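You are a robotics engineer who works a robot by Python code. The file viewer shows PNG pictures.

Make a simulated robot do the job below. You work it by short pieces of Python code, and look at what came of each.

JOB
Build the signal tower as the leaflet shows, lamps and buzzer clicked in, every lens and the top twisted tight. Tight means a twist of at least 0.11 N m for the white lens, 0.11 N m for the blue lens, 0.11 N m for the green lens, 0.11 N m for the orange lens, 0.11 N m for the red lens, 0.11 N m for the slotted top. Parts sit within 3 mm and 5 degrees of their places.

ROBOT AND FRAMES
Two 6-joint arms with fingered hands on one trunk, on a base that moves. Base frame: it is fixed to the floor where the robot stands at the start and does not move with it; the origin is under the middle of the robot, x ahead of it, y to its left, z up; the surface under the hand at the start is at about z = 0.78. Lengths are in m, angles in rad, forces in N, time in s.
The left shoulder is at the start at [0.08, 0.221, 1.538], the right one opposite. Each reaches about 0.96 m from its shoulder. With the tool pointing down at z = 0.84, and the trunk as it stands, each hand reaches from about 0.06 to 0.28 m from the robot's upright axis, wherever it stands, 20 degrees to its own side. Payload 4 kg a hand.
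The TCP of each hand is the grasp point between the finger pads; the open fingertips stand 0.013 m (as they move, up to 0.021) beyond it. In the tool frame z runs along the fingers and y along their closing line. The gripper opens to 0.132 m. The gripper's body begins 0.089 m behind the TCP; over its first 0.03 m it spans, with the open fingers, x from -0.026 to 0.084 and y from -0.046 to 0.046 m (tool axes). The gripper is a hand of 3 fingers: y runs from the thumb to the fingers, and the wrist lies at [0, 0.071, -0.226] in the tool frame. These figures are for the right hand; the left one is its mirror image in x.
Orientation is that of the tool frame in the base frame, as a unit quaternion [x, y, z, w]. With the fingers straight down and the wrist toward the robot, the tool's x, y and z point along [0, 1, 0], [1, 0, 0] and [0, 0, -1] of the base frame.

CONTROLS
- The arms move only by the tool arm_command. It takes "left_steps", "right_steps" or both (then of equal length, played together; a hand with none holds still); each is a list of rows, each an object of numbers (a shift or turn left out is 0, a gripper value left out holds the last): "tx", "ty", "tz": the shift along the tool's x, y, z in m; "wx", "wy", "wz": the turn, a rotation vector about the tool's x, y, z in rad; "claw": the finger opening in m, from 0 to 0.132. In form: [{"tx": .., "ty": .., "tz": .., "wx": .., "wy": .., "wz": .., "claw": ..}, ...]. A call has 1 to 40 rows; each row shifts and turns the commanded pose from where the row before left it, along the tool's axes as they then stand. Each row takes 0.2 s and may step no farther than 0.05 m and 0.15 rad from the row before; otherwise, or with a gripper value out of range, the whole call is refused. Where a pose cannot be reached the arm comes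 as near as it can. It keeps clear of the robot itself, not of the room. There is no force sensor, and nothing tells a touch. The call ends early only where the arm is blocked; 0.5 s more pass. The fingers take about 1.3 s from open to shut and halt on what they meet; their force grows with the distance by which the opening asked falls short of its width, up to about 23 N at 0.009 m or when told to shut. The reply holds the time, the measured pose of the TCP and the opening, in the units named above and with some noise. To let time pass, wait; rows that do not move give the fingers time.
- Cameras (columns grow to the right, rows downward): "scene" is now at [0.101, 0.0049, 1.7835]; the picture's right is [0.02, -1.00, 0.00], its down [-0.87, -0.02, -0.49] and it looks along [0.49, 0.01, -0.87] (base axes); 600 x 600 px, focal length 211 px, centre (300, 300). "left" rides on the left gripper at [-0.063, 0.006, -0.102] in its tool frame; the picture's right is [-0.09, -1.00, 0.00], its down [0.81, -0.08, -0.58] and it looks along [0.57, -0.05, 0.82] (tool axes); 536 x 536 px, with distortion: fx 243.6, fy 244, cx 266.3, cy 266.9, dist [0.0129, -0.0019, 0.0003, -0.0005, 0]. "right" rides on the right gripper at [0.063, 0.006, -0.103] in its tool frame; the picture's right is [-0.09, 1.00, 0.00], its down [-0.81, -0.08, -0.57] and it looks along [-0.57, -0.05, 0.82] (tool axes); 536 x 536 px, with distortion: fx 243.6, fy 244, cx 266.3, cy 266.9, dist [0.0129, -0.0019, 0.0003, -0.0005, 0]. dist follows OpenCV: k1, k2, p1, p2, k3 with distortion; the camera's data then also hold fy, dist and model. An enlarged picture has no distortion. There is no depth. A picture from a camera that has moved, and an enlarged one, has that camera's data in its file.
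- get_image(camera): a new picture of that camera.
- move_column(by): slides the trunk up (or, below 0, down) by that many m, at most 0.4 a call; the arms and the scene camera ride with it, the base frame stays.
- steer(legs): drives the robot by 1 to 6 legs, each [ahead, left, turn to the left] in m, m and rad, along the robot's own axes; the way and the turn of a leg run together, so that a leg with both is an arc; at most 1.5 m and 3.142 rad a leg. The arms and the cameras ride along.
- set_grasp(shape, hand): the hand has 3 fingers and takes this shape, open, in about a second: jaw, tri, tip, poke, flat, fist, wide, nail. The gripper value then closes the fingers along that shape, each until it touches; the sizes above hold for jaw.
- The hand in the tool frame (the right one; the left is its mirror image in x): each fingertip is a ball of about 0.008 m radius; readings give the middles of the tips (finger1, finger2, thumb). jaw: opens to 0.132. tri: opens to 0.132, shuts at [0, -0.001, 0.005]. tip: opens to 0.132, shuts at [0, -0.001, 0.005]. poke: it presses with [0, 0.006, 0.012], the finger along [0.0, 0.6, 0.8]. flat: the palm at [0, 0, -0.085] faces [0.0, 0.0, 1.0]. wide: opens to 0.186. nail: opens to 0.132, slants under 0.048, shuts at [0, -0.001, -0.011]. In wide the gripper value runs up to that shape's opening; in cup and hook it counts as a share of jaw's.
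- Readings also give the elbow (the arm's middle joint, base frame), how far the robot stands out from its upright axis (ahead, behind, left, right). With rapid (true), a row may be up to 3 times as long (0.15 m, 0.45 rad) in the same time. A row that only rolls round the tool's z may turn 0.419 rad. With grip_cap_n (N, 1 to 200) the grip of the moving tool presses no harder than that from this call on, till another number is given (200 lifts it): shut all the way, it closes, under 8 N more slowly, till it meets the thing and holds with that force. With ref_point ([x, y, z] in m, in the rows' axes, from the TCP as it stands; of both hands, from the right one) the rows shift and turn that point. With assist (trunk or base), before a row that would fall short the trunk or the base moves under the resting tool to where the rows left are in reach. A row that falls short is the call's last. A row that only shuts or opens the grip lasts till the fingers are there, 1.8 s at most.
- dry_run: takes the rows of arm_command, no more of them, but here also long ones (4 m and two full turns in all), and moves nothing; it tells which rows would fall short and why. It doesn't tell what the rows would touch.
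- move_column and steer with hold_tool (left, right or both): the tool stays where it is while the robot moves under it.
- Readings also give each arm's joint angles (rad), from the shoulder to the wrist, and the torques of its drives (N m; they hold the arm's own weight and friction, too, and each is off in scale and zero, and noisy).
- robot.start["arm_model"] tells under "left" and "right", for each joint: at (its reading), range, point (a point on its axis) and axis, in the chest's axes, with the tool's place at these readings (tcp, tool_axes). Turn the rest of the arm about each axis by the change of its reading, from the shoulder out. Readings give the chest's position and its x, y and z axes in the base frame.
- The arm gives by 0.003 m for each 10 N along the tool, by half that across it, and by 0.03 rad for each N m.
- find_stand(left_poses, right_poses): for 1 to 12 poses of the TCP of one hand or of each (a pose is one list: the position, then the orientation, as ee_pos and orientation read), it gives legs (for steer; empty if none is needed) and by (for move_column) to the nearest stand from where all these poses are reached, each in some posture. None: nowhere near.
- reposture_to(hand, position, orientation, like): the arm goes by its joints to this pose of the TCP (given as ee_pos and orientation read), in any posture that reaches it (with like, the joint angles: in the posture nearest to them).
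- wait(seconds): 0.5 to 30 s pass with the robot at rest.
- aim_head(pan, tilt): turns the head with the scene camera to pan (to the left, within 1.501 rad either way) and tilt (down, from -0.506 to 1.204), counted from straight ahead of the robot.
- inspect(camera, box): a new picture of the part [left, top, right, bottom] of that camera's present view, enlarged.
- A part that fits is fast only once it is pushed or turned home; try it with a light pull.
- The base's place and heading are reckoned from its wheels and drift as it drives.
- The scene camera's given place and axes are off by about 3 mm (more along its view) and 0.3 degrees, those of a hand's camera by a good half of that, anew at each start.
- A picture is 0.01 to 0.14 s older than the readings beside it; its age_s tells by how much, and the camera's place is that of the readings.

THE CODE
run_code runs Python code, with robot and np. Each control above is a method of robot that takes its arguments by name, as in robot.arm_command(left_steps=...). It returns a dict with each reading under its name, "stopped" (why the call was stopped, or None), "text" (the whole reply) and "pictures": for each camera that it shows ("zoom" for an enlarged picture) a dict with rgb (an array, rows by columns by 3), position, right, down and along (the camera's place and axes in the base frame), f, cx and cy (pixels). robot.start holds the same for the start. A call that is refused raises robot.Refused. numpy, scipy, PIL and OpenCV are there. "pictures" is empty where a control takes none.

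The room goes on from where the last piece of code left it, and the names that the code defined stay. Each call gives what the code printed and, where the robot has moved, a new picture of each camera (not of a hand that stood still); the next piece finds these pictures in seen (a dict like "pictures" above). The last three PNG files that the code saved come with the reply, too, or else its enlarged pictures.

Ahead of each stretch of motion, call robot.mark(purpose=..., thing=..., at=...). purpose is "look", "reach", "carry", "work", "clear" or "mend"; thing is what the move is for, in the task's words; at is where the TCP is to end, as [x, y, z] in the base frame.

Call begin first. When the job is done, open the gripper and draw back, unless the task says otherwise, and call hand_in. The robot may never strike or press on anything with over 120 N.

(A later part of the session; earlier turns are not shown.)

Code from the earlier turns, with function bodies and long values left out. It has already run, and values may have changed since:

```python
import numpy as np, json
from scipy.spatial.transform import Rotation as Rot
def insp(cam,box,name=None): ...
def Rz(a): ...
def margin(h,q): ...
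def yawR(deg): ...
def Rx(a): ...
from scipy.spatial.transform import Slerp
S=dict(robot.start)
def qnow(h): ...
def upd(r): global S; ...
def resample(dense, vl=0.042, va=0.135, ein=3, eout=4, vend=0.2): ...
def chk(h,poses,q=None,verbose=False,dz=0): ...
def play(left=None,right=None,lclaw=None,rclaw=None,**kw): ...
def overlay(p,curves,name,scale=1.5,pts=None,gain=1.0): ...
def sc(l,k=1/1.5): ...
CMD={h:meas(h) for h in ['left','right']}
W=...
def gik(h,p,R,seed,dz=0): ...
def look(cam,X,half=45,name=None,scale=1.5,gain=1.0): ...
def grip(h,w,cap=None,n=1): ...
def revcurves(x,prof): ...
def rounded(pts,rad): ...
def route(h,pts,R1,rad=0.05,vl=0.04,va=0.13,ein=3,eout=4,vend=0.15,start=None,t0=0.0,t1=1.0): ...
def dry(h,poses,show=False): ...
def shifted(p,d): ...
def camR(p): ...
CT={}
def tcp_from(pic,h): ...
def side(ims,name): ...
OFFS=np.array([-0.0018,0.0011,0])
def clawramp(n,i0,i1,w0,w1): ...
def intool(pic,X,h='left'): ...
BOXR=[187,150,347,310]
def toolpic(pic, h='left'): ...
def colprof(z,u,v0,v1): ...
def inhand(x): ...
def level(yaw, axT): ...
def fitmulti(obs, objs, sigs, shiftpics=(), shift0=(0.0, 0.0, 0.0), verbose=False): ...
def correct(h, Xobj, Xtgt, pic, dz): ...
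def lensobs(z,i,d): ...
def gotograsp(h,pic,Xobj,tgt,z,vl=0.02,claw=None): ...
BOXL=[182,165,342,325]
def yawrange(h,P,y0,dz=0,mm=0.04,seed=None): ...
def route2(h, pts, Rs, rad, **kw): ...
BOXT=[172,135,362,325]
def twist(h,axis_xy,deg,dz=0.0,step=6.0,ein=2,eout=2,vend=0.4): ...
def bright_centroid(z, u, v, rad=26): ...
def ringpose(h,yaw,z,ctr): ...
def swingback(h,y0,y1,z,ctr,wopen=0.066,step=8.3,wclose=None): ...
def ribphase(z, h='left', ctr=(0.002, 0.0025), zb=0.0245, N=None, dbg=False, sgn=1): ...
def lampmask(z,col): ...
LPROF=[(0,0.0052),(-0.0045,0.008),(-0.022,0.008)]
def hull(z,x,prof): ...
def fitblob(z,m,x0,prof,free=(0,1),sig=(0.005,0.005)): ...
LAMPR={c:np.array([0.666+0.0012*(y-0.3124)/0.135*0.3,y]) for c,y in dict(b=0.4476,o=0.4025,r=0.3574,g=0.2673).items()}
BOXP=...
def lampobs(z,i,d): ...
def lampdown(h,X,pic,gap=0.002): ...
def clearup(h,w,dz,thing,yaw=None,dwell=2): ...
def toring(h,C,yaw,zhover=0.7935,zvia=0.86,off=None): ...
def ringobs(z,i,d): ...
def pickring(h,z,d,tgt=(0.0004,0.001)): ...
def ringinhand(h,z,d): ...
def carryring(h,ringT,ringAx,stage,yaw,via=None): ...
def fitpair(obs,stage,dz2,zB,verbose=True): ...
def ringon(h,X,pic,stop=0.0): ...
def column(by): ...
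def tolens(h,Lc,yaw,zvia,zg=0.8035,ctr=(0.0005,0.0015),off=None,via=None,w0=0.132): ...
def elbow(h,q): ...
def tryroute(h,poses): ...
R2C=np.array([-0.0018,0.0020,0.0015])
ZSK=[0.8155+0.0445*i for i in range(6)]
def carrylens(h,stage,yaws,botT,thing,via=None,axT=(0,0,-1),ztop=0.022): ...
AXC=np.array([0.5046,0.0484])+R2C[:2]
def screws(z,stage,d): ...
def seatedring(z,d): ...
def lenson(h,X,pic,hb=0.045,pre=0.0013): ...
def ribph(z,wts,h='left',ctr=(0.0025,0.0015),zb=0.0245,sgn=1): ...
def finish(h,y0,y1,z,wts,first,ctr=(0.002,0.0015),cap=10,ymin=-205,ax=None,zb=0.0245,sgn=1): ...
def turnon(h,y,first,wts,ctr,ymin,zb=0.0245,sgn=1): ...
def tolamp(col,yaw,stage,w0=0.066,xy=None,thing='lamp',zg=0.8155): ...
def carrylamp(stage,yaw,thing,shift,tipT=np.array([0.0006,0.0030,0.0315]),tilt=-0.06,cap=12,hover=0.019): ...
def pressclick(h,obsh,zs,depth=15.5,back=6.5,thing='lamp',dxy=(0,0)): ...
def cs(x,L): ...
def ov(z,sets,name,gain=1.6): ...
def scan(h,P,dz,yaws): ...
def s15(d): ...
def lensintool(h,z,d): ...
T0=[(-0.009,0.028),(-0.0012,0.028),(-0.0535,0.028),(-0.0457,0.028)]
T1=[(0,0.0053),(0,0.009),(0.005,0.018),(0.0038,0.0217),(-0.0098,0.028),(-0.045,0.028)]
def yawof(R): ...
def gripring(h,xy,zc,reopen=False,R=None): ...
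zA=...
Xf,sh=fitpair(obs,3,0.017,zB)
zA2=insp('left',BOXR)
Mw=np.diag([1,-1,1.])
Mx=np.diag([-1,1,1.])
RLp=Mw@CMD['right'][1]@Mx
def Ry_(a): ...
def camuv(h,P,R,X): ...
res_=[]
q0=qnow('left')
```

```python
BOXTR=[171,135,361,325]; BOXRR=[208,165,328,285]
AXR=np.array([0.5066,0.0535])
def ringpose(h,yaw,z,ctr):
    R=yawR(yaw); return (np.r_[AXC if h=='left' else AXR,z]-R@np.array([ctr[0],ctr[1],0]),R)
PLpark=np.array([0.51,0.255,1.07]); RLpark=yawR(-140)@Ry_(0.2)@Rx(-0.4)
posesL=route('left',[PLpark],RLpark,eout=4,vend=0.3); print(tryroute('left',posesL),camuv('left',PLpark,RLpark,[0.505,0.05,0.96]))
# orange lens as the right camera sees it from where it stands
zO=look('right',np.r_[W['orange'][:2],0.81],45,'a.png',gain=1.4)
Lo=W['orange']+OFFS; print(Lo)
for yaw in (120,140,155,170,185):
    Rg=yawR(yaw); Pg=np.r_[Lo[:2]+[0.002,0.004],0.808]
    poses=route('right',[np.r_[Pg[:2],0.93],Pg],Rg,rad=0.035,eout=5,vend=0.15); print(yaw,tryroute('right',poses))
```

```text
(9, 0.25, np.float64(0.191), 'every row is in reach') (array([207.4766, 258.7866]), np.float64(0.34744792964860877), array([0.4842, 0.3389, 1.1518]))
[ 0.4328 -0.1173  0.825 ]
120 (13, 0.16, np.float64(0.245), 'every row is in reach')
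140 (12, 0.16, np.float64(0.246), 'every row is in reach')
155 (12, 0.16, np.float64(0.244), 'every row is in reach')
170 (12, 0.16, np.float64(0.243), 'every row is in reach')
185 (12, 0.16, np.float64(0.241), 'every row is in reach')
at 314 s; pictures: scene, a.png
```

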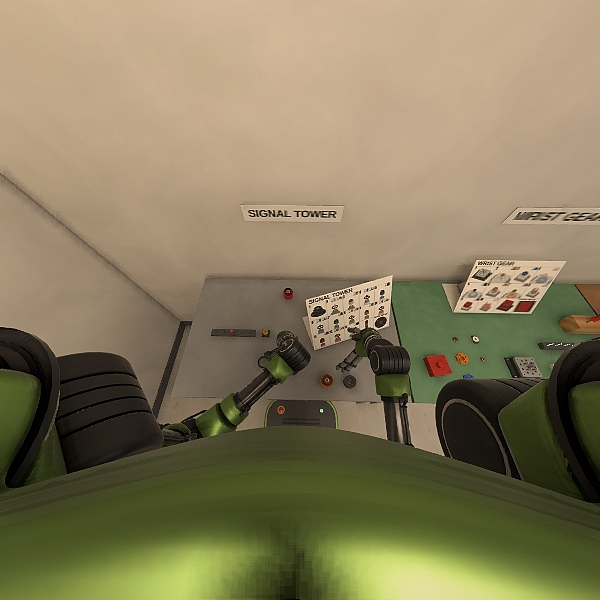

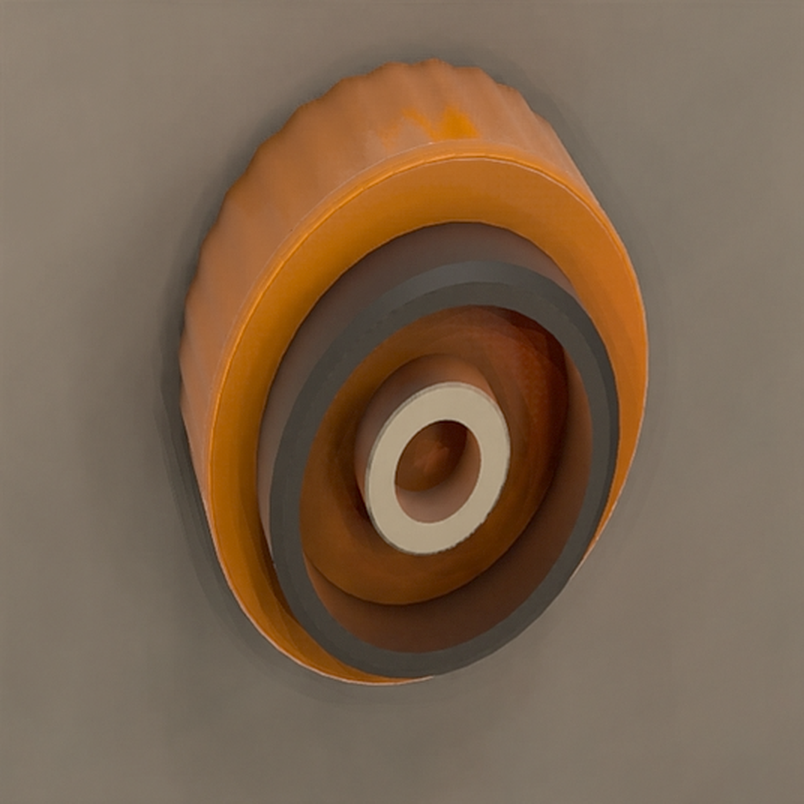

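```python
obs=lensobs(zO,0,dict(hole=[(395,482),(481,460),(444,420),(430,522)],sock=[(365,492),(511,450),(452,382),(420,556)],rimin=[(300,520),(592,425),(475,306),(400,652)],rimout=[(270,520),(619,420),(478,261),(410,680)]))
Xo,_=fitmulti(obs,[[0.433,-0.115,0.8235,0,0]],[[.01,.01,.002,.002,.002]],verbose=True); print(Xo)
pcR=tcp_from(zO,'right')[0]; print('cam-frame TCP minus CMD',(pcR-CMD['right'][0])*1000)
```

```text
(0, 0, 0.0053) [ 0.2  0.5  0.4 -0. ]
(0, 0, 0.009) [0.7 0.6 1.  0. ]
(0, 0.005, 0.018) [ 0.1  0.5 -0.9  0.4]
(0, 0.0038, 0.0217) [-0.3 -1.  -0.1  0.1]
rms 0.53 shift [0. 0. 0.]
[[ 0.4329 -0.1145  0.8236  0.      0.0001]]
cam-frame TCP minus CMD [-1.8365 -0.8344 -3.4697]
at 314 s; pictures: none, as the robot has not moved
```

```python
Rg=yawR(175); Pg=np.array([0.434,-0.1133,0.808])-Rg@[-0.0005,0.0015,0]
posesR=route('right',[np.r_[Pg[:2],0.93],Pg],Rg,rad=0.035,eout=5,vend=0.15); chk('right',posesR)
robot.mark(purpose='reach',thing='orange lens',at=Pg.tolist())
if dry('right',posesR):
    play(left=posesL,right=posesR,rclaw=clawramp(len(posesR),0,5,0.132,0.076))
    zA=insp('right',BOXL); overlay(zA,[],'a.png',scale=1,gain=1.4)
```

```text
chk right: n=12 margin 0.163 err 0.0001 maxdq 0.16 elbow z 1.229 qend [-0.82 -0.44  1.51 -0.81 -0.78 -1.73]
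left at [0.5122 0.2544 1.0676] err mm [ 2.2 -0.6 -2.4] rot err [-0.0018 -0.0011  0.0002] w 0.0555 t 317.4
right at [ 0.4355 -0.1147  0.8055] err mm [ 0.  -0.8 -2.5] rot err [-0.0015 -0.0014 -0.0018] w 0.0757 t 317.4
at 317 s; pictures: scene, right, left, a.png
```

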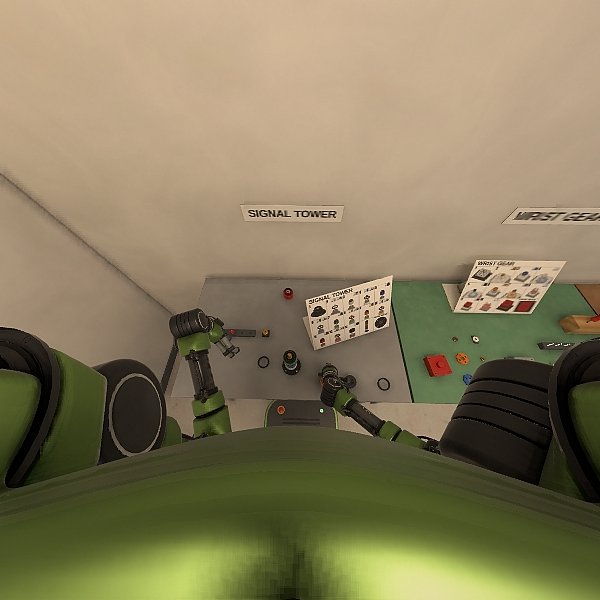

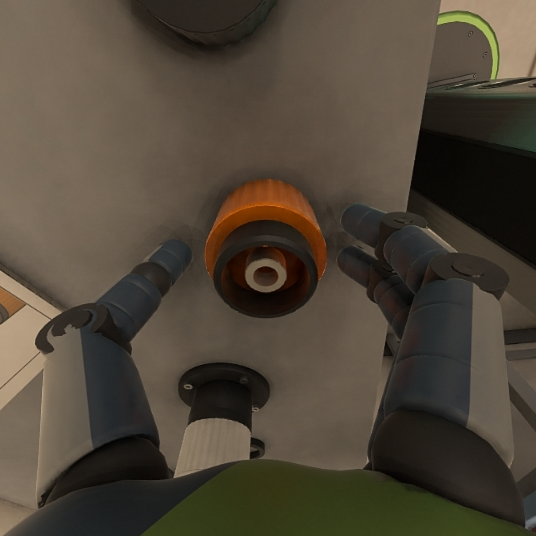

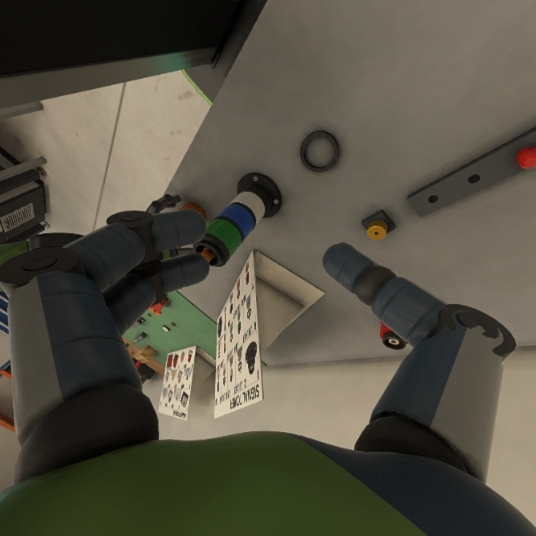

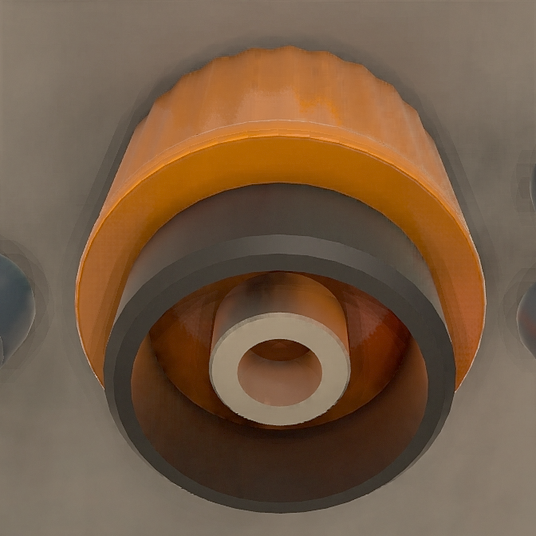

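```python
v=lensintool('right',zA,dict(hole=[(238,373),(322,373),(280,339),(280,406)],sock=[(209,369),(351,369),(280,426)],rimin=[(131,388),(428,388),(280,271),(280,501)],rimout=[(104,372),(456,372),(280,235),(280,513)],neckb=[(280,183)],sh=[(76,298),(486,298)]))
print('socket in right CMD frame',CMD['right'][0]+CMD['right'][1]@v)
print(CT['right'],CT['left'])
```

```text
(0, 0, 0.0053) [ 0.6  0.4 -0.3  1.2]
(0, 0, 0.009) [ 0.4  0.3 -0.2]
(0, 0.005, 0.018) [ 1.4  0.4 -0.8 -0. ]
(0, 0.0038, 0.0217) [-0.7 -0.7  0.  -0.4]
(0, -0.009, 0.0217) [2.4]
(0, -0.0098, 0.028) [-1.6 -0. ]
rms 0.89 shift [0. 0. 0.]
socket in tool [-0.     -0.     -0.0201]
socket in right CMD frame [ 0.4355 -0.1139  0.8281]
(array([ 0.063,  0.006, -0.103]), array([[-0.092 , -0.8142, -0.5732],
       [ 0.9958, -0.0758, -0.0522],
       [-0.0009, -0.5756,  0.8178]])) (array([-0.063,  0.006, -0.102]), array([[-0.0898,  0.814 ,  0.5739],
       [-0.996 , -0.0744, -0.0504],
       [ 0.0017, -0.5761,  0.8174]]))
at 317 s; pictures: none, as the robot has not moved
```

```python
AXR=np.array([0.507,0.0527]); DZR=0.0055
def carrylens(h,stage,yaws,botT,thing,via=None,axT=(0,0,-1),ztop=0.022,zlift=0.90):
    zs=ZSK[stage]+R2C[2]-0.001 if h=='left' else ZSK[stage]+DZR
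    R1=level(yaws[0],axT); R2=level(yaws[1],axT); ax=AXC if h=='left' else AXR
    Ph=np.r_[ax,zs+ztop+0.015]-R1@botT; Pa=np.r_[ax,zs+0.005+0.004]-R2@botT
    robot.mark(purpose='carry',thing=thing,at=(Pa-[0,0,0.008]).tolist())
    p0=CMD[h][0]; pts=[np.r_[p0[:2],min(Ph[2],zlift)]]+(via or [])+[Ph,Pa]
    poses=route2(h,pts,[R1,R2],[0.04 if zlift<0.95 else 0.07]+[0.12]*len(via or [])+[0.013]); chk(h,poses)
    # clearance of the carried part from the tower on the way
    worst=9
    for p,R in poses:
        b=p+R@botT; r=np.linalg.norm(b[:2]-ax)
        if r>0.012: worst=min(worst,max(r-0.056,b[2]-(zs+ztop)) if r>0.036 else b[2]-(zs+ztop))
    print('clearance',round(worst,4))
    if worst>0.006 and dry(h,poses):
        play(**{h:poses}); o='right' if h=='left' else 'left'
        zA=insp(h,BOXT if h=='left' else BOXTR); overlay(zA,[],'a.png',gain=1.5)
        zB=look(o,np.r_[AXC,zs+0.02],60,'b.png',gain=1.5); return zA,zB
grip('right',0,cap=12)
upd(robot.set_grasp(shape='jaw',hand='left'))
out=carrylens('right',3,(210,217),np.array([0.0,0.0005,0.025]),'orange lens',zlift=1.1)
if out: zA,zB=out
```

```text
right grip w 0.0476 tips [[0.0122, 0.0333, 0.005], [-0.0124, 0.032, 0.005], [-0.0008, -0.0326, 0.0039]] at [ 0.4348 -0.1154  0.805 ] err [-0.7 -1.5 -3. ] t 319.8
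chk right: n=14 margin 0.137 err 0.0000 maxdq 0.15 elbow z 1.210 qend [-0.88 -0.21  1.89 -0.18 -1.01 -2.87]
clearance 0.015
right at [0.506  0.0541 0.9842] err mm [-1.4  1.1 -3.1] rot err [-0.0009  0.0027 -0.0058] w 0.0476 t 323.9
at 324 s; pictures: scene, right, left, a.png, b.png
```

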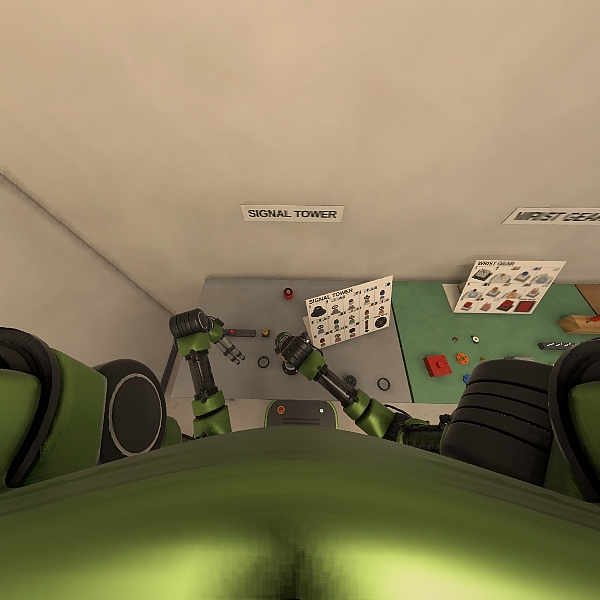

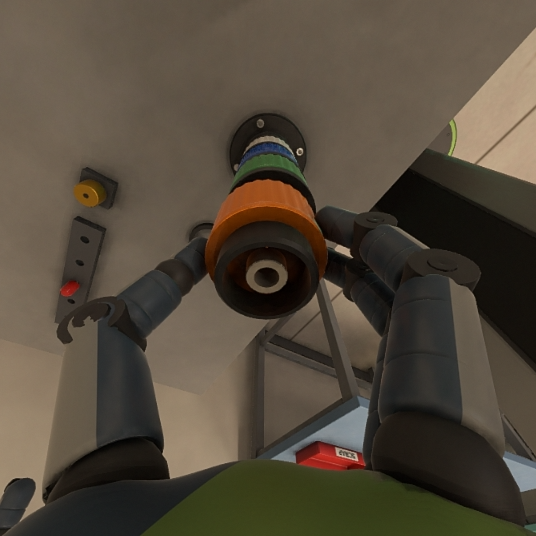

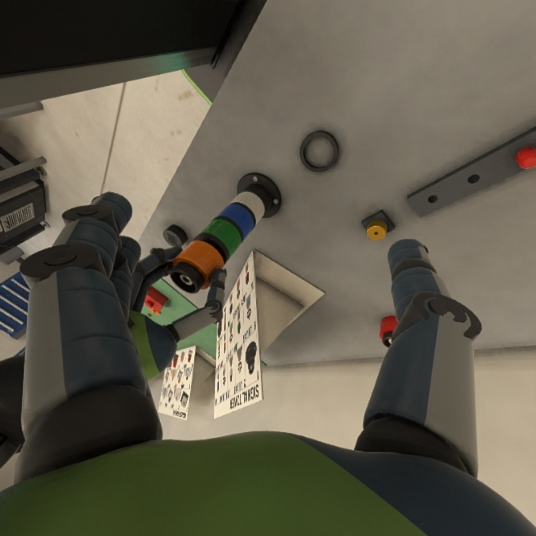

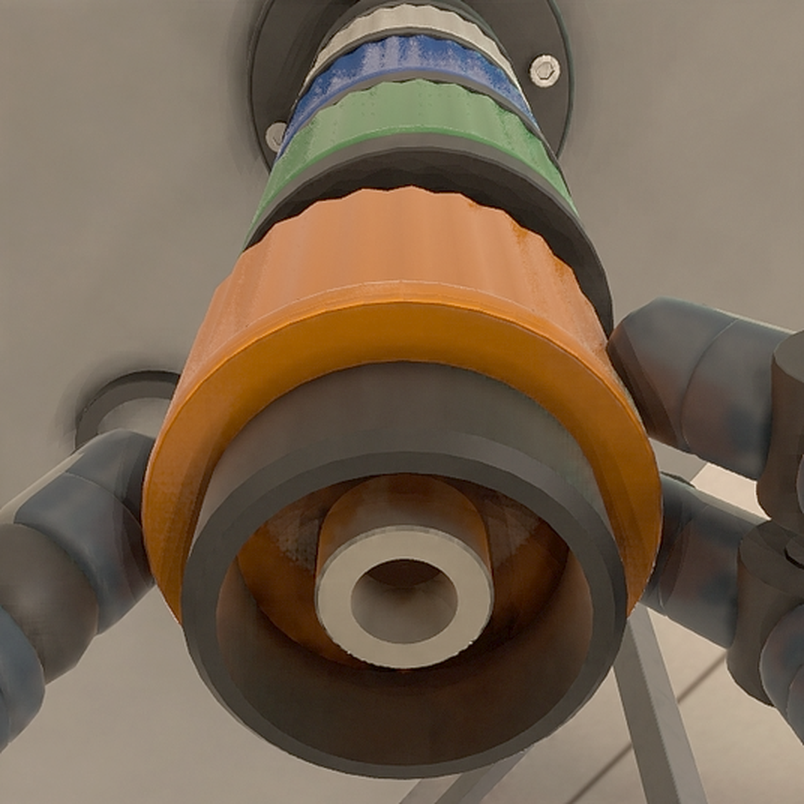

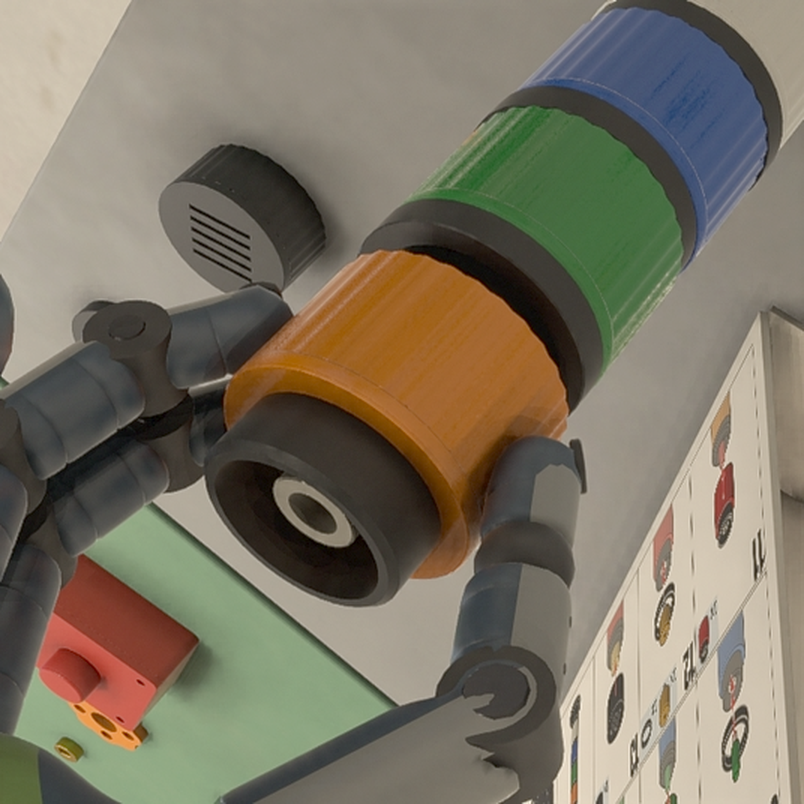

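```python
obs=screws(zA,3,{(-1,-1):(544,70)})+seatedring(zA,dict(b=[(420,133)],t=[(420,150),(612,310)]))+[(zA,0,-0.0535,0.028,sc([(420,68)]))]
obs+=lensobs(zA,1,dict(hole=[(351,602),(458,602),(404,559),(404,644)],sock=[(315,597),(494,597),(404,669)],rimin=[(217,618),(592,618),(404,474),(404,764)],rimout=[(182,600),(627,600),(404,428),(404,779)],neckb=[(404,361)],sh=[(143,505),(662,505)],bot=[(410,186)]))
obs+=seatedring(zB,dict(b=[(420,199),(540,245),(603,350)],t=[(362,250),(440,226),(570,330)]))+lensobs(zB,1,dict(bot=[(390,250),(480,283),(566,400)],sh=[(224,410),(435,578)],rimout=[(205,470),(360,606)]))+[(zB,1,0,0,sc([(314,512)]))]
Xf,sh=fitpair(obs,3,0.054,zB)
ov(zA,[(cs(Xf[0],T0),'yellow'),(cs(Xf[1],T1),'red')],'a.png'); ov(shifted(zB,sh),[(cs(Xf[0],T0),'yellow'),(cs(Xf[1],T1),'red')],'b.png')
```

```text
(0, -0.164, (-0.0262, -0.0262)) [-0.2 -0.2]
(0, -0.009, 0.028) [0.2]
(0, -0.0012, 0.028) [-1.3 -0.1]
(0, -0.0535, 0.028) [1.6]
(1, 0, 0.0053) [ 0.4  0.7 -0.1  1.4]
(1, 0, 0.009) [-0.2  0.1  0.2]
(1, 0.005, 0.018) [ 0.3 -0.  -0.5  0.4]
(1, 0.0038, 0.0217) [-1.  -1.1  0.5  0.2]
(1, -0.009, 0.0217) [2.1]
(1, -0.0098, 0.028) [-0.9 -1.3]
(1, -0.045, 0.028) [0.8]
(0, -0.009, 0.028) [ 1.2  0.1 -0.3]
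(0, -0.0012, 0.028) [-1.5 -0.4 -0.6]
(1, -0.045, 0.028) [ 0.4  0.4 -0.5]
(1, -0.0098, 0.028) [-0.4 -0.6]
(1, 0.0038, 0.0217) [-0.4  0.3]
(1, 0, 0) [ 0.7 -1.1]
rms 0.79 shift [0.0017 0.0055 0.0011]
[[ 0.505   0.0519  0.9491 -0.0004  0.0014]
 [ 0.5056  0.0548  1.0039 -0.0124  0.003 ]] offset mm [ 0.59    2.9399 54.7965]
at 324 s; pictures: a.png, b.png
```

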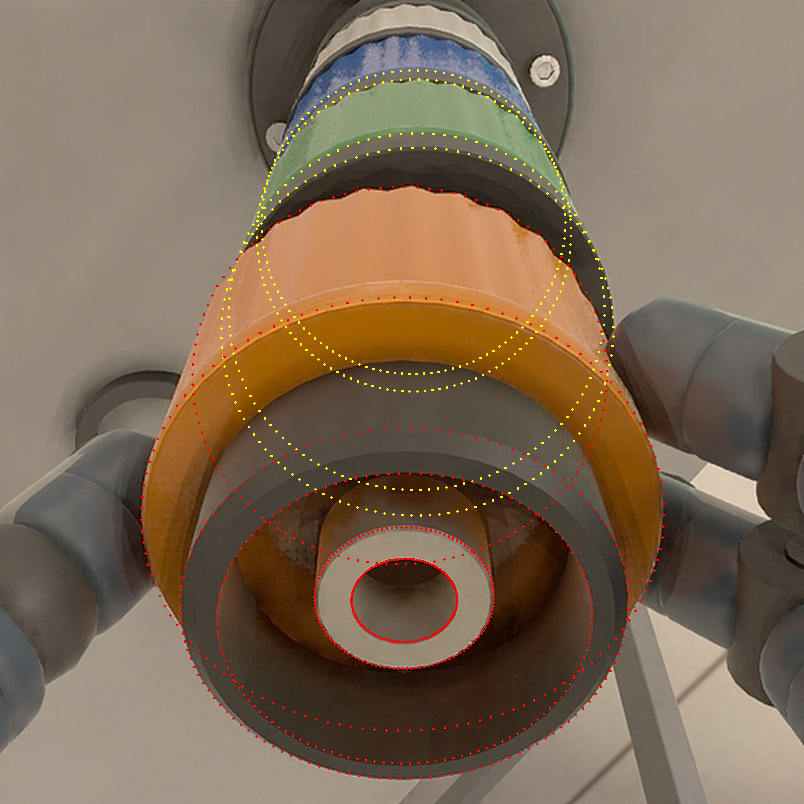

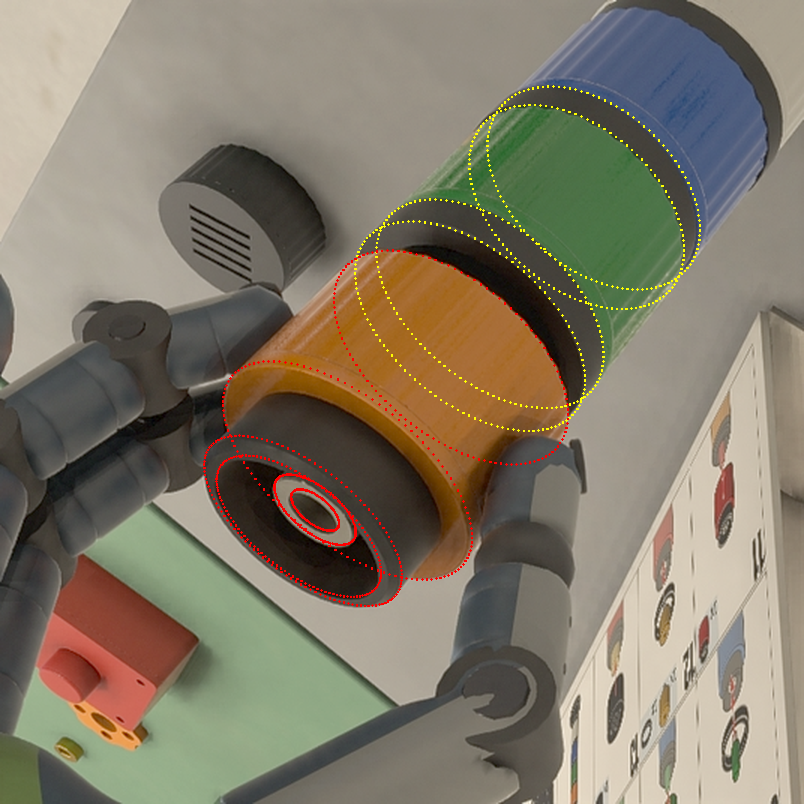

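```python
print('lens in tool',intool(zA,Xf[1][:3],'right'))
axC,de=lenson('right',Xf,zA); print(axC,de)
WO=(1,0,-1)
if de<0.0042:
    AXR=axC.copy()
    robot.mark(purpose='work',thing='orange lens',at=CMD['right'][0].tolist())
    poses=twist('right',axC,-96,dz=-0.0013,step=8); chk('right',poses)
    if dry('right',poses):
        play(right=poses); print(S['right_joint torques'],S['right_fingertips'])
        zA=insp('right',BOXTR); overlay(zA,[],'a.png',gain=1.5); zB=look('left',np.r_[AXC,ZSK[3]+0.02],60,'b.png',gain=1.5)
        print(ribph(zA,WO,'right',(0.0,0.0005),0.025))
```

```text
lens in tool [-0.0001  0.0004 -0.0207]
move [-0.8576 -2.8436 -0.9996]
right at [0.5061 0.0505 0.9776] err mm [-0.4  0.3 -0.1] rot err [-0.0024 -0.0004  0.0049] w 0.0476 t 325.8
z error change mm 2.0 [1.15, 4.54, 0.23, 7.0, -0.45, 0.29, -0.43]
[0.5064 0.05  ] 0.00199697134459198
chk right: n=14 margin 0.087 err 0.0000 maxdq 0.18 elbow z 1.208 qend [-1.    0.03  1.63 -0.65 -1.92 -1.25]
right at [0.506  0.0493 0.9747] err mm [-0.6 -0.6 -1.7] rot err [-0.0053 -0.0058 -0.0046] w 0.0477 t 329.1
[-0.99, 8.49, 0.05, 5.45, 0.68, -0.38, -0.4] [[0.0118, 0.0323, 0.0051], [-0.012, 0.0308, 0.0049], [0.0005, -0.0329, 0.004]]
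(30, 3.91, 0.22)
at 329 s; pictures: scene, right, a.png, b.png
```

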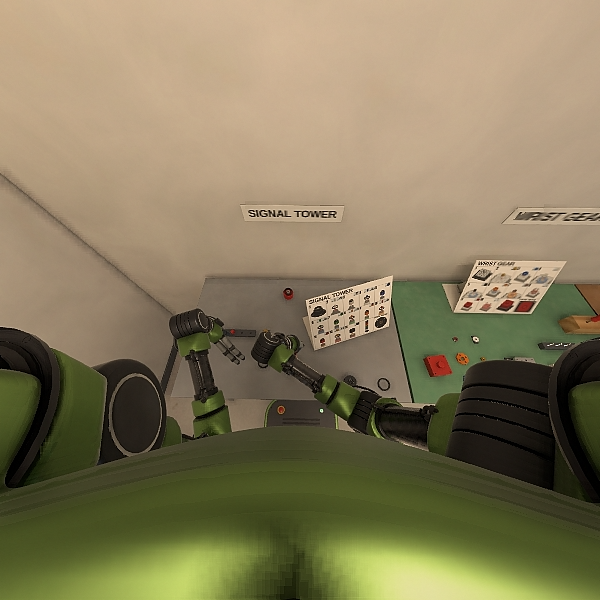

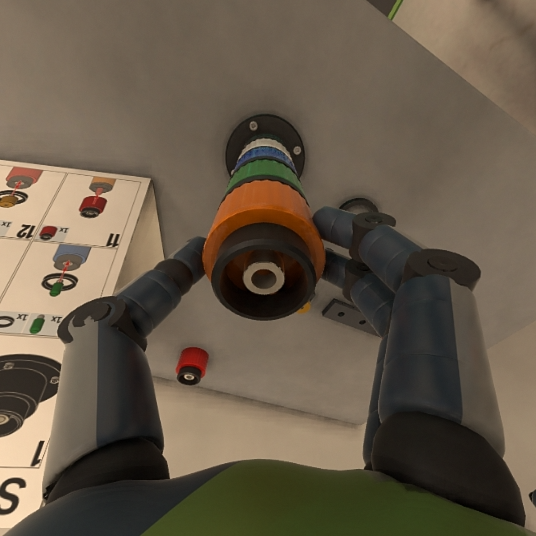

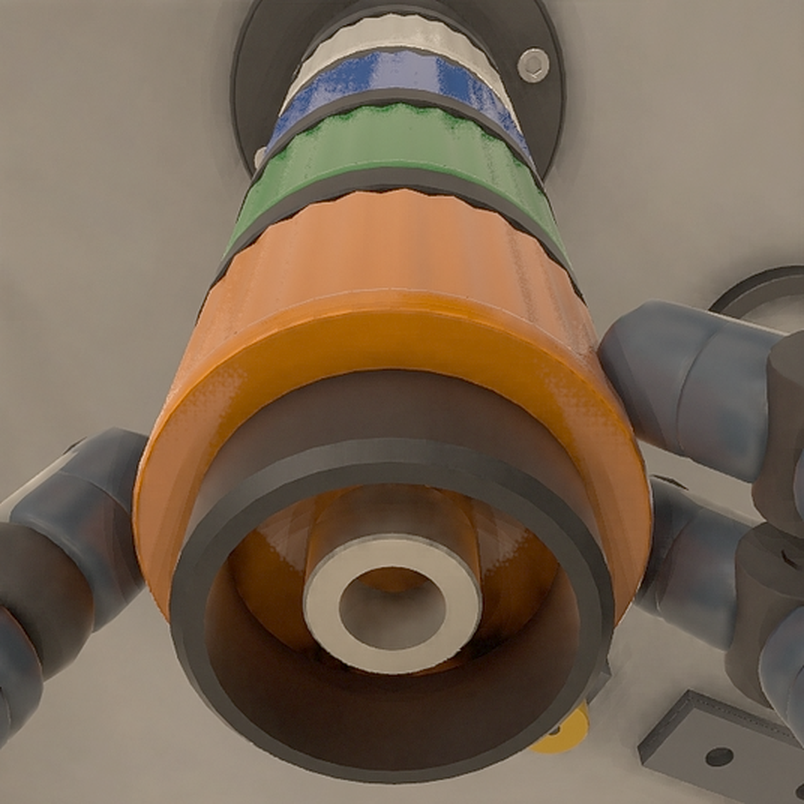

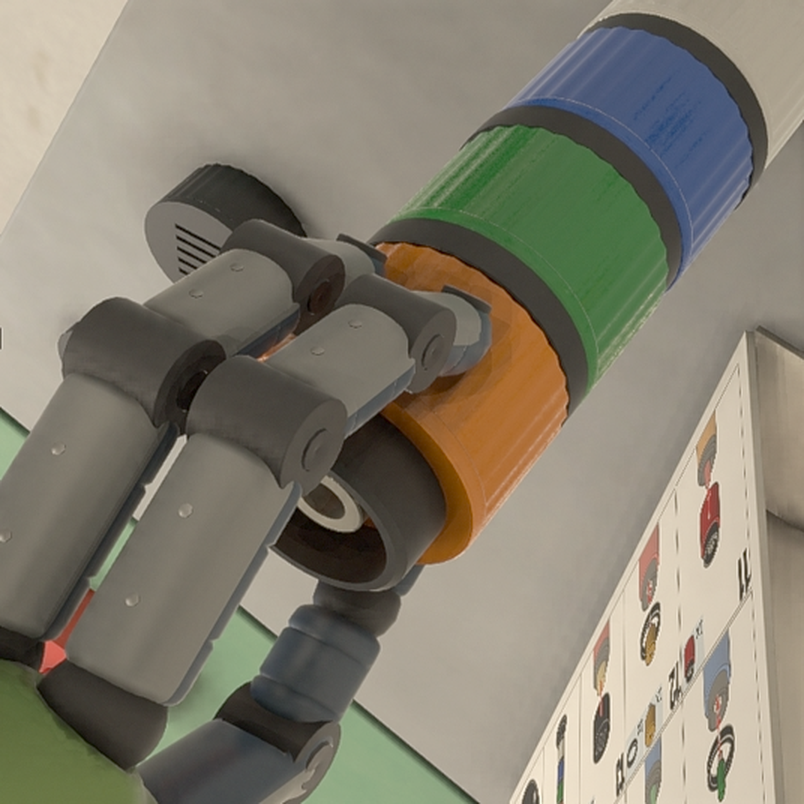

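```python
print(CMD['right'][0])
y=finish('right',121,208,CMD['right'][0][2]+0.0015,WO,68,ctr=(0.0,0.0004),ymin=119,zb=0.0245)
zA=insp('right',BOXTR); overlay(zA,[],'a.png',gain=1.5); zB=look('left',np.r_[AXC,ZSK[3]+0.02],60,'b.png',gain=1.5)
```

```text
[0.5066 0.0499 0.9764]
chk right: n=14 margin 0.083 err 0.0000 maxdq 0.16 elbow z 1.209 qend [-0.92 -0.21  1.87 -0.32 -1.03 -2.64]
right at [0.5059 0.0495 0.9752] err mm [-0.9 -0.7 -2.7] rot err [ 0.      0.     -0.0001] w 0.0649 t 333.0
right grip w 0.0492 tips [[0.0122, 0.0325, 0.005], [-0.0124, 0.0328, 0.005], [-0.0005, -0.0338, 0.0047]] at [0.507  0.0492 0.975 ] err [ 0.2 -1.  -2.9] t 334.4
phase (30, 0.7, 0.22) [-0.06, 5.44, 0.18, 7.31, -0.14, 0.41, -0.17]
right at [0.507  0.0491 0.9751] err mm [ 0.3 -0.6 -1.8] rot err [-0.0008  0.0018  0.0099] w 0.0488 t 337.1
yaw 140 slip mod 12 7.92 amp 0.23 [0.16, 9.6, 0.17, 6.78, -0.31, 0.01, 0.2]
right at [0.5066 0.0486 0.9753] err mm [-0.1 -1.1 -1.6] rot err [-0.0007  0.0019  0.0157] w 0.0488 t 338.1
yaw 133 slip mod 12 5.46 amp 0.23 [-0.09, 10.41, 0.33, 7.19, -0.28, 0.01, 0.37]
TIGHT
at 338 s; pictures: scene, right, a.png, b.png
```

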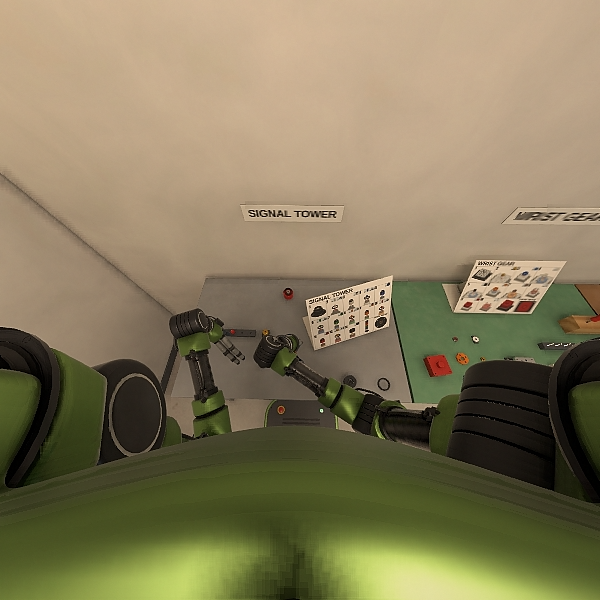

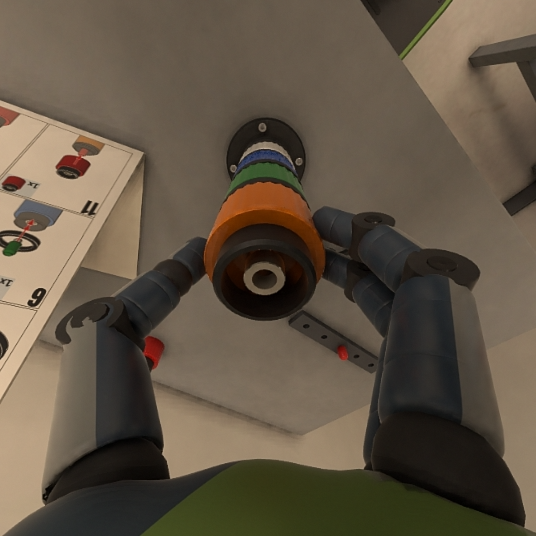

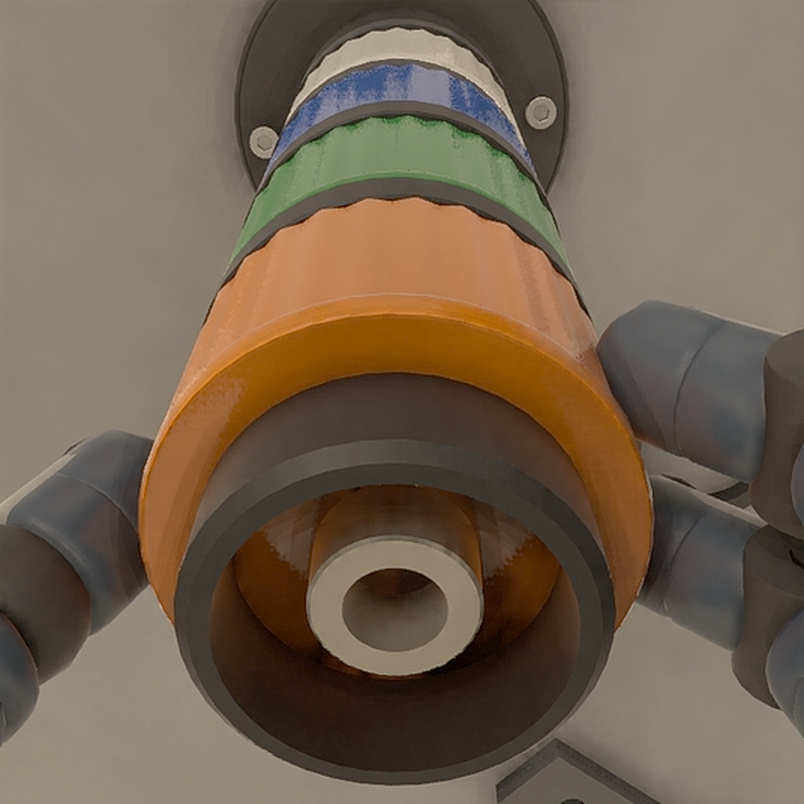

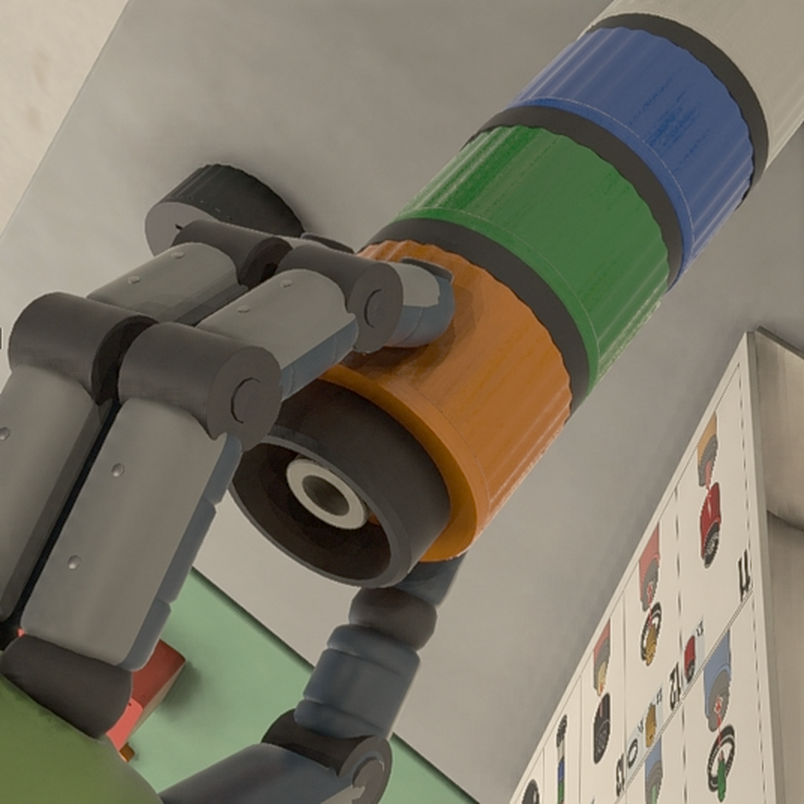

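```python
RRp=Mw@RLp@Mx
def joinroute(h,ways,rad,vl=0.04,va=0.13,ein=3,eout=4,vend=0.2):
    # ways: list of (P,R); rounded corners, the turn is spread between the way points
    p0,R0=CMD[h]; Ps=[p0]+[np.array(w[0],float) for w in ways]; Rs=[R0]+[w[1] for w in ways]
    P=rounded(Ps,rad); s=np.r_[0,np.cumsum(np.linalg.norm(np.diff(P,axis=0),axis=1))]
    ks=[0]+[s[np.argmin(np.linalg.norm(P-w,axis=1))] for w in Ps[1:-1]]+[s[-1]]
    sl=Slerp(ks,Rot.from_matrix(Rs))
    return resample([(p,sl(min(t,ks[-1])).as_matrix()) for p,t in zip(P,s)],vl,va,ein,eout,vend)
p0=CMD['right'][0]
for zp,xp in ((1.09,0.503),(1.12,0.515),(1.14,0.525)):
    pr=joinroute('right',[(np.r_[p0[:2],1.065],yawR(150)),([xp,-0.157,zp],RRp)],0.025); print(zp,tryroute('right',pr),camuv('right',np.array([xp,-0.157,zp]),RRp,[0.505,0.05,1.037]))
Rg=yawR(-148); Pg=np.r_[LAMPR['r']+R2C[:2],0.8165]-Rg@[0.0005,0.0046,0]
pl=route('left',[np.r_[Pg[:2],0.93],Pg],Rg,rad=0.05,eout=5,vend=0.12); print(tryroute('left',pl))
```

```text
1.09 (11, 0.14, np.float64(0.194), 'every row is in reach') (array([323.3838, 306.8744]), np.float64(0.32503423432792106), array([ 0.4688, -0.2478,  1.1621]))
1.12 (11, 0.08, np.float64(0.194), 'every row is in reach') (array([328.7235, 284.3916]), np.float64(0.33664457628521033), array([ 0.4808, -0.2478,  1.1921]))
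1.14 (11, 0.05, np.float64(0.194), 'every row is in reach') (array([333.528 , 270.0324]), np.float64(0.3457605323146092), array([ 0.4908, -0.2478,  1.2121]))
(13, 0.19, np.float64(0.193), 'every row is in reach')
at 338 s; pictures: scene
```

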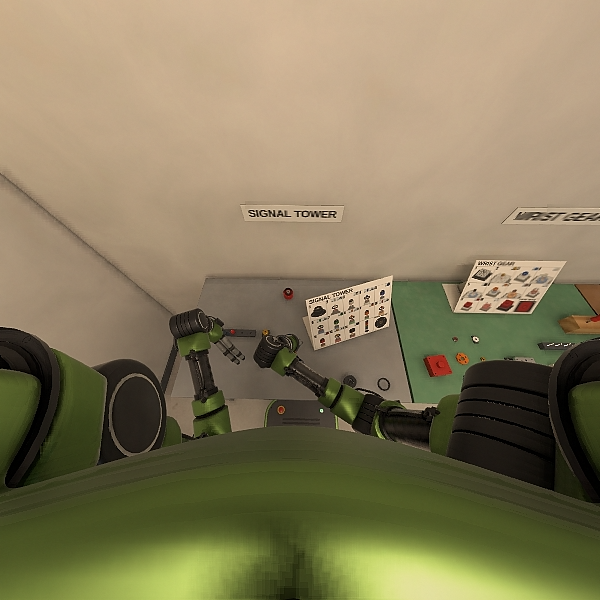

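```python
STAGE=4; ZSK[4]=0.992; ZSK[5]=1.0363
pr=[CMD['right']]*2+joinroute('right',[(np.r_[p0[:2],1.065],yawR(150)),([0.515,-0.157,1.12],RRp)],0.025)
robot.mark(purpose='reach',thing='red lamp',at=Pg.tolist())
rc=[0.066]+[None]*6+[0.08,0.1,0.12,0.132]
play(left=pl,right=pr,lclaw=clawramp(len(pl),1,7,0.132,0.036),rclaw=rc,grip_cap_n=200)
z=insp('left',BOXP); xl,e=fitblob(z,lampmask(z,'r'),np.r_[LAMPR['r'],0.8117,0,0],LPROF); v=intool(z,xl[:3]); print(xl,e,'in tool',v)
overlay(z,revcurves(xl,LPROF),'a.png',scale=1,gain=1.3)
```

```text
left at [0.6714 0.3597 0.8148] err mm [ 3.4 -2.6 -1.7] rot err [-0.0045  0.0002  0.    ] w 0.0378 t 341.3
right at [ 0.5147 -0.1563  1.1185] err mm [-0.3  0.7 -1.5] rot err [ 0.0033  0.0034 -0.0049] w 0.1319 t 341.3
[0.6676 0.3569 0.8117 0.     0.    ] 5.05 in tool [0.0002 0.0042 0.0042]
at 341 s; pictures: scene, right, left, a.png
```

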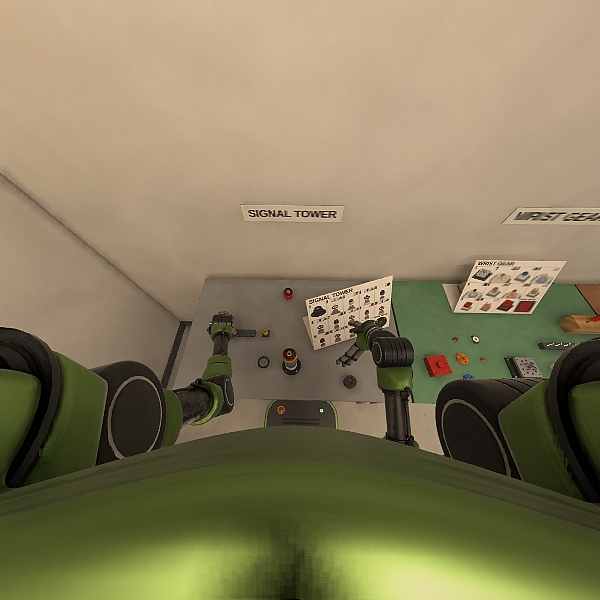

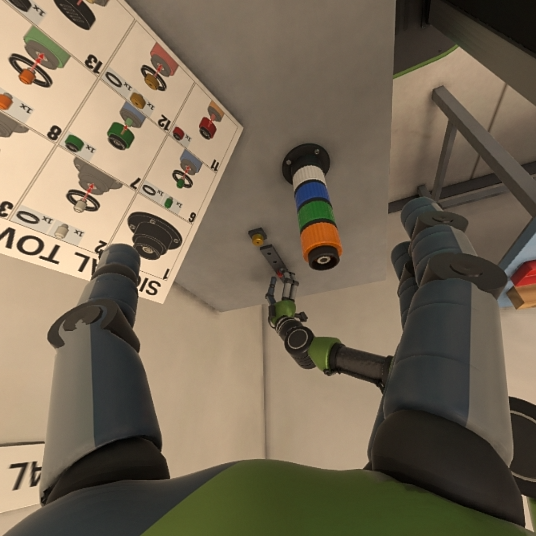

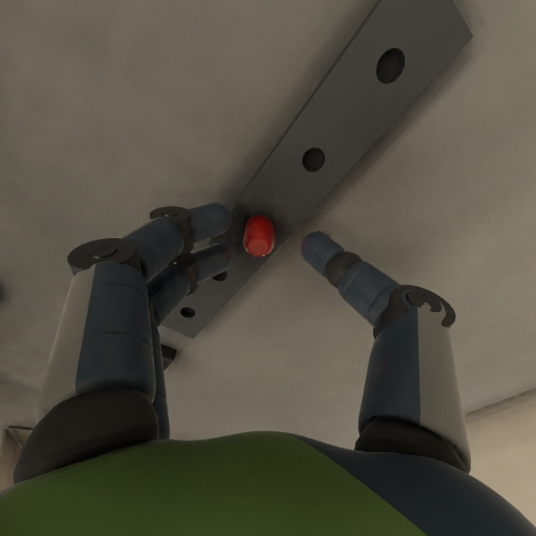

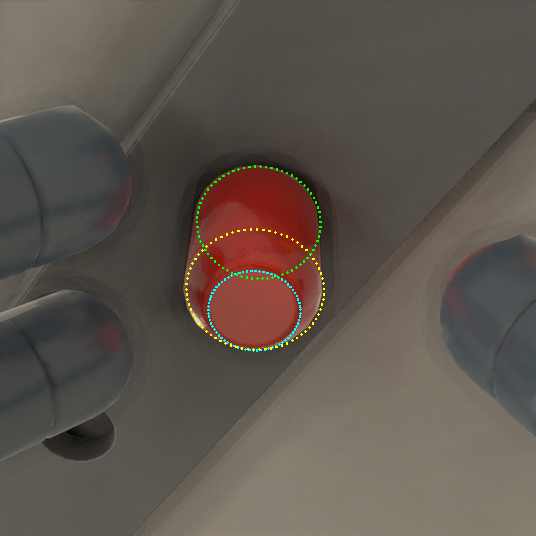

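```python
out=carrylamp(4,-154,'red lamp',v-np.array([0.0005,0.0046,0.0015]))
if out: zA,zB=out
```

```text
left at [0.6715 0.3602 0.8125] err mm [ 3.4 -2.6 -1.3] rot err [-0.0045  0.0002  0.    ] w 0.0079 t 343.0
[[-0.0122, 0.0121, 0.0044], [0.0117, 0.0104, 0.0053], [0.0002, -0.0121, 0.004]]
chk left: n=20 margin 0.161 err 0.0001 maxdq 0.16 elbow z 1.209 qend [-0.77 -0.28  2.12 -0.59 -1.59 -2.01]
left at [0.5092 0.0517 1.0422] err mm [ 2.3 -1.4 -0.1] rot err [-0.004  -0.0043  0.0017] w 0.008 t 347.6
at 348 s; pictures: scene, left, a.png, b.png
```

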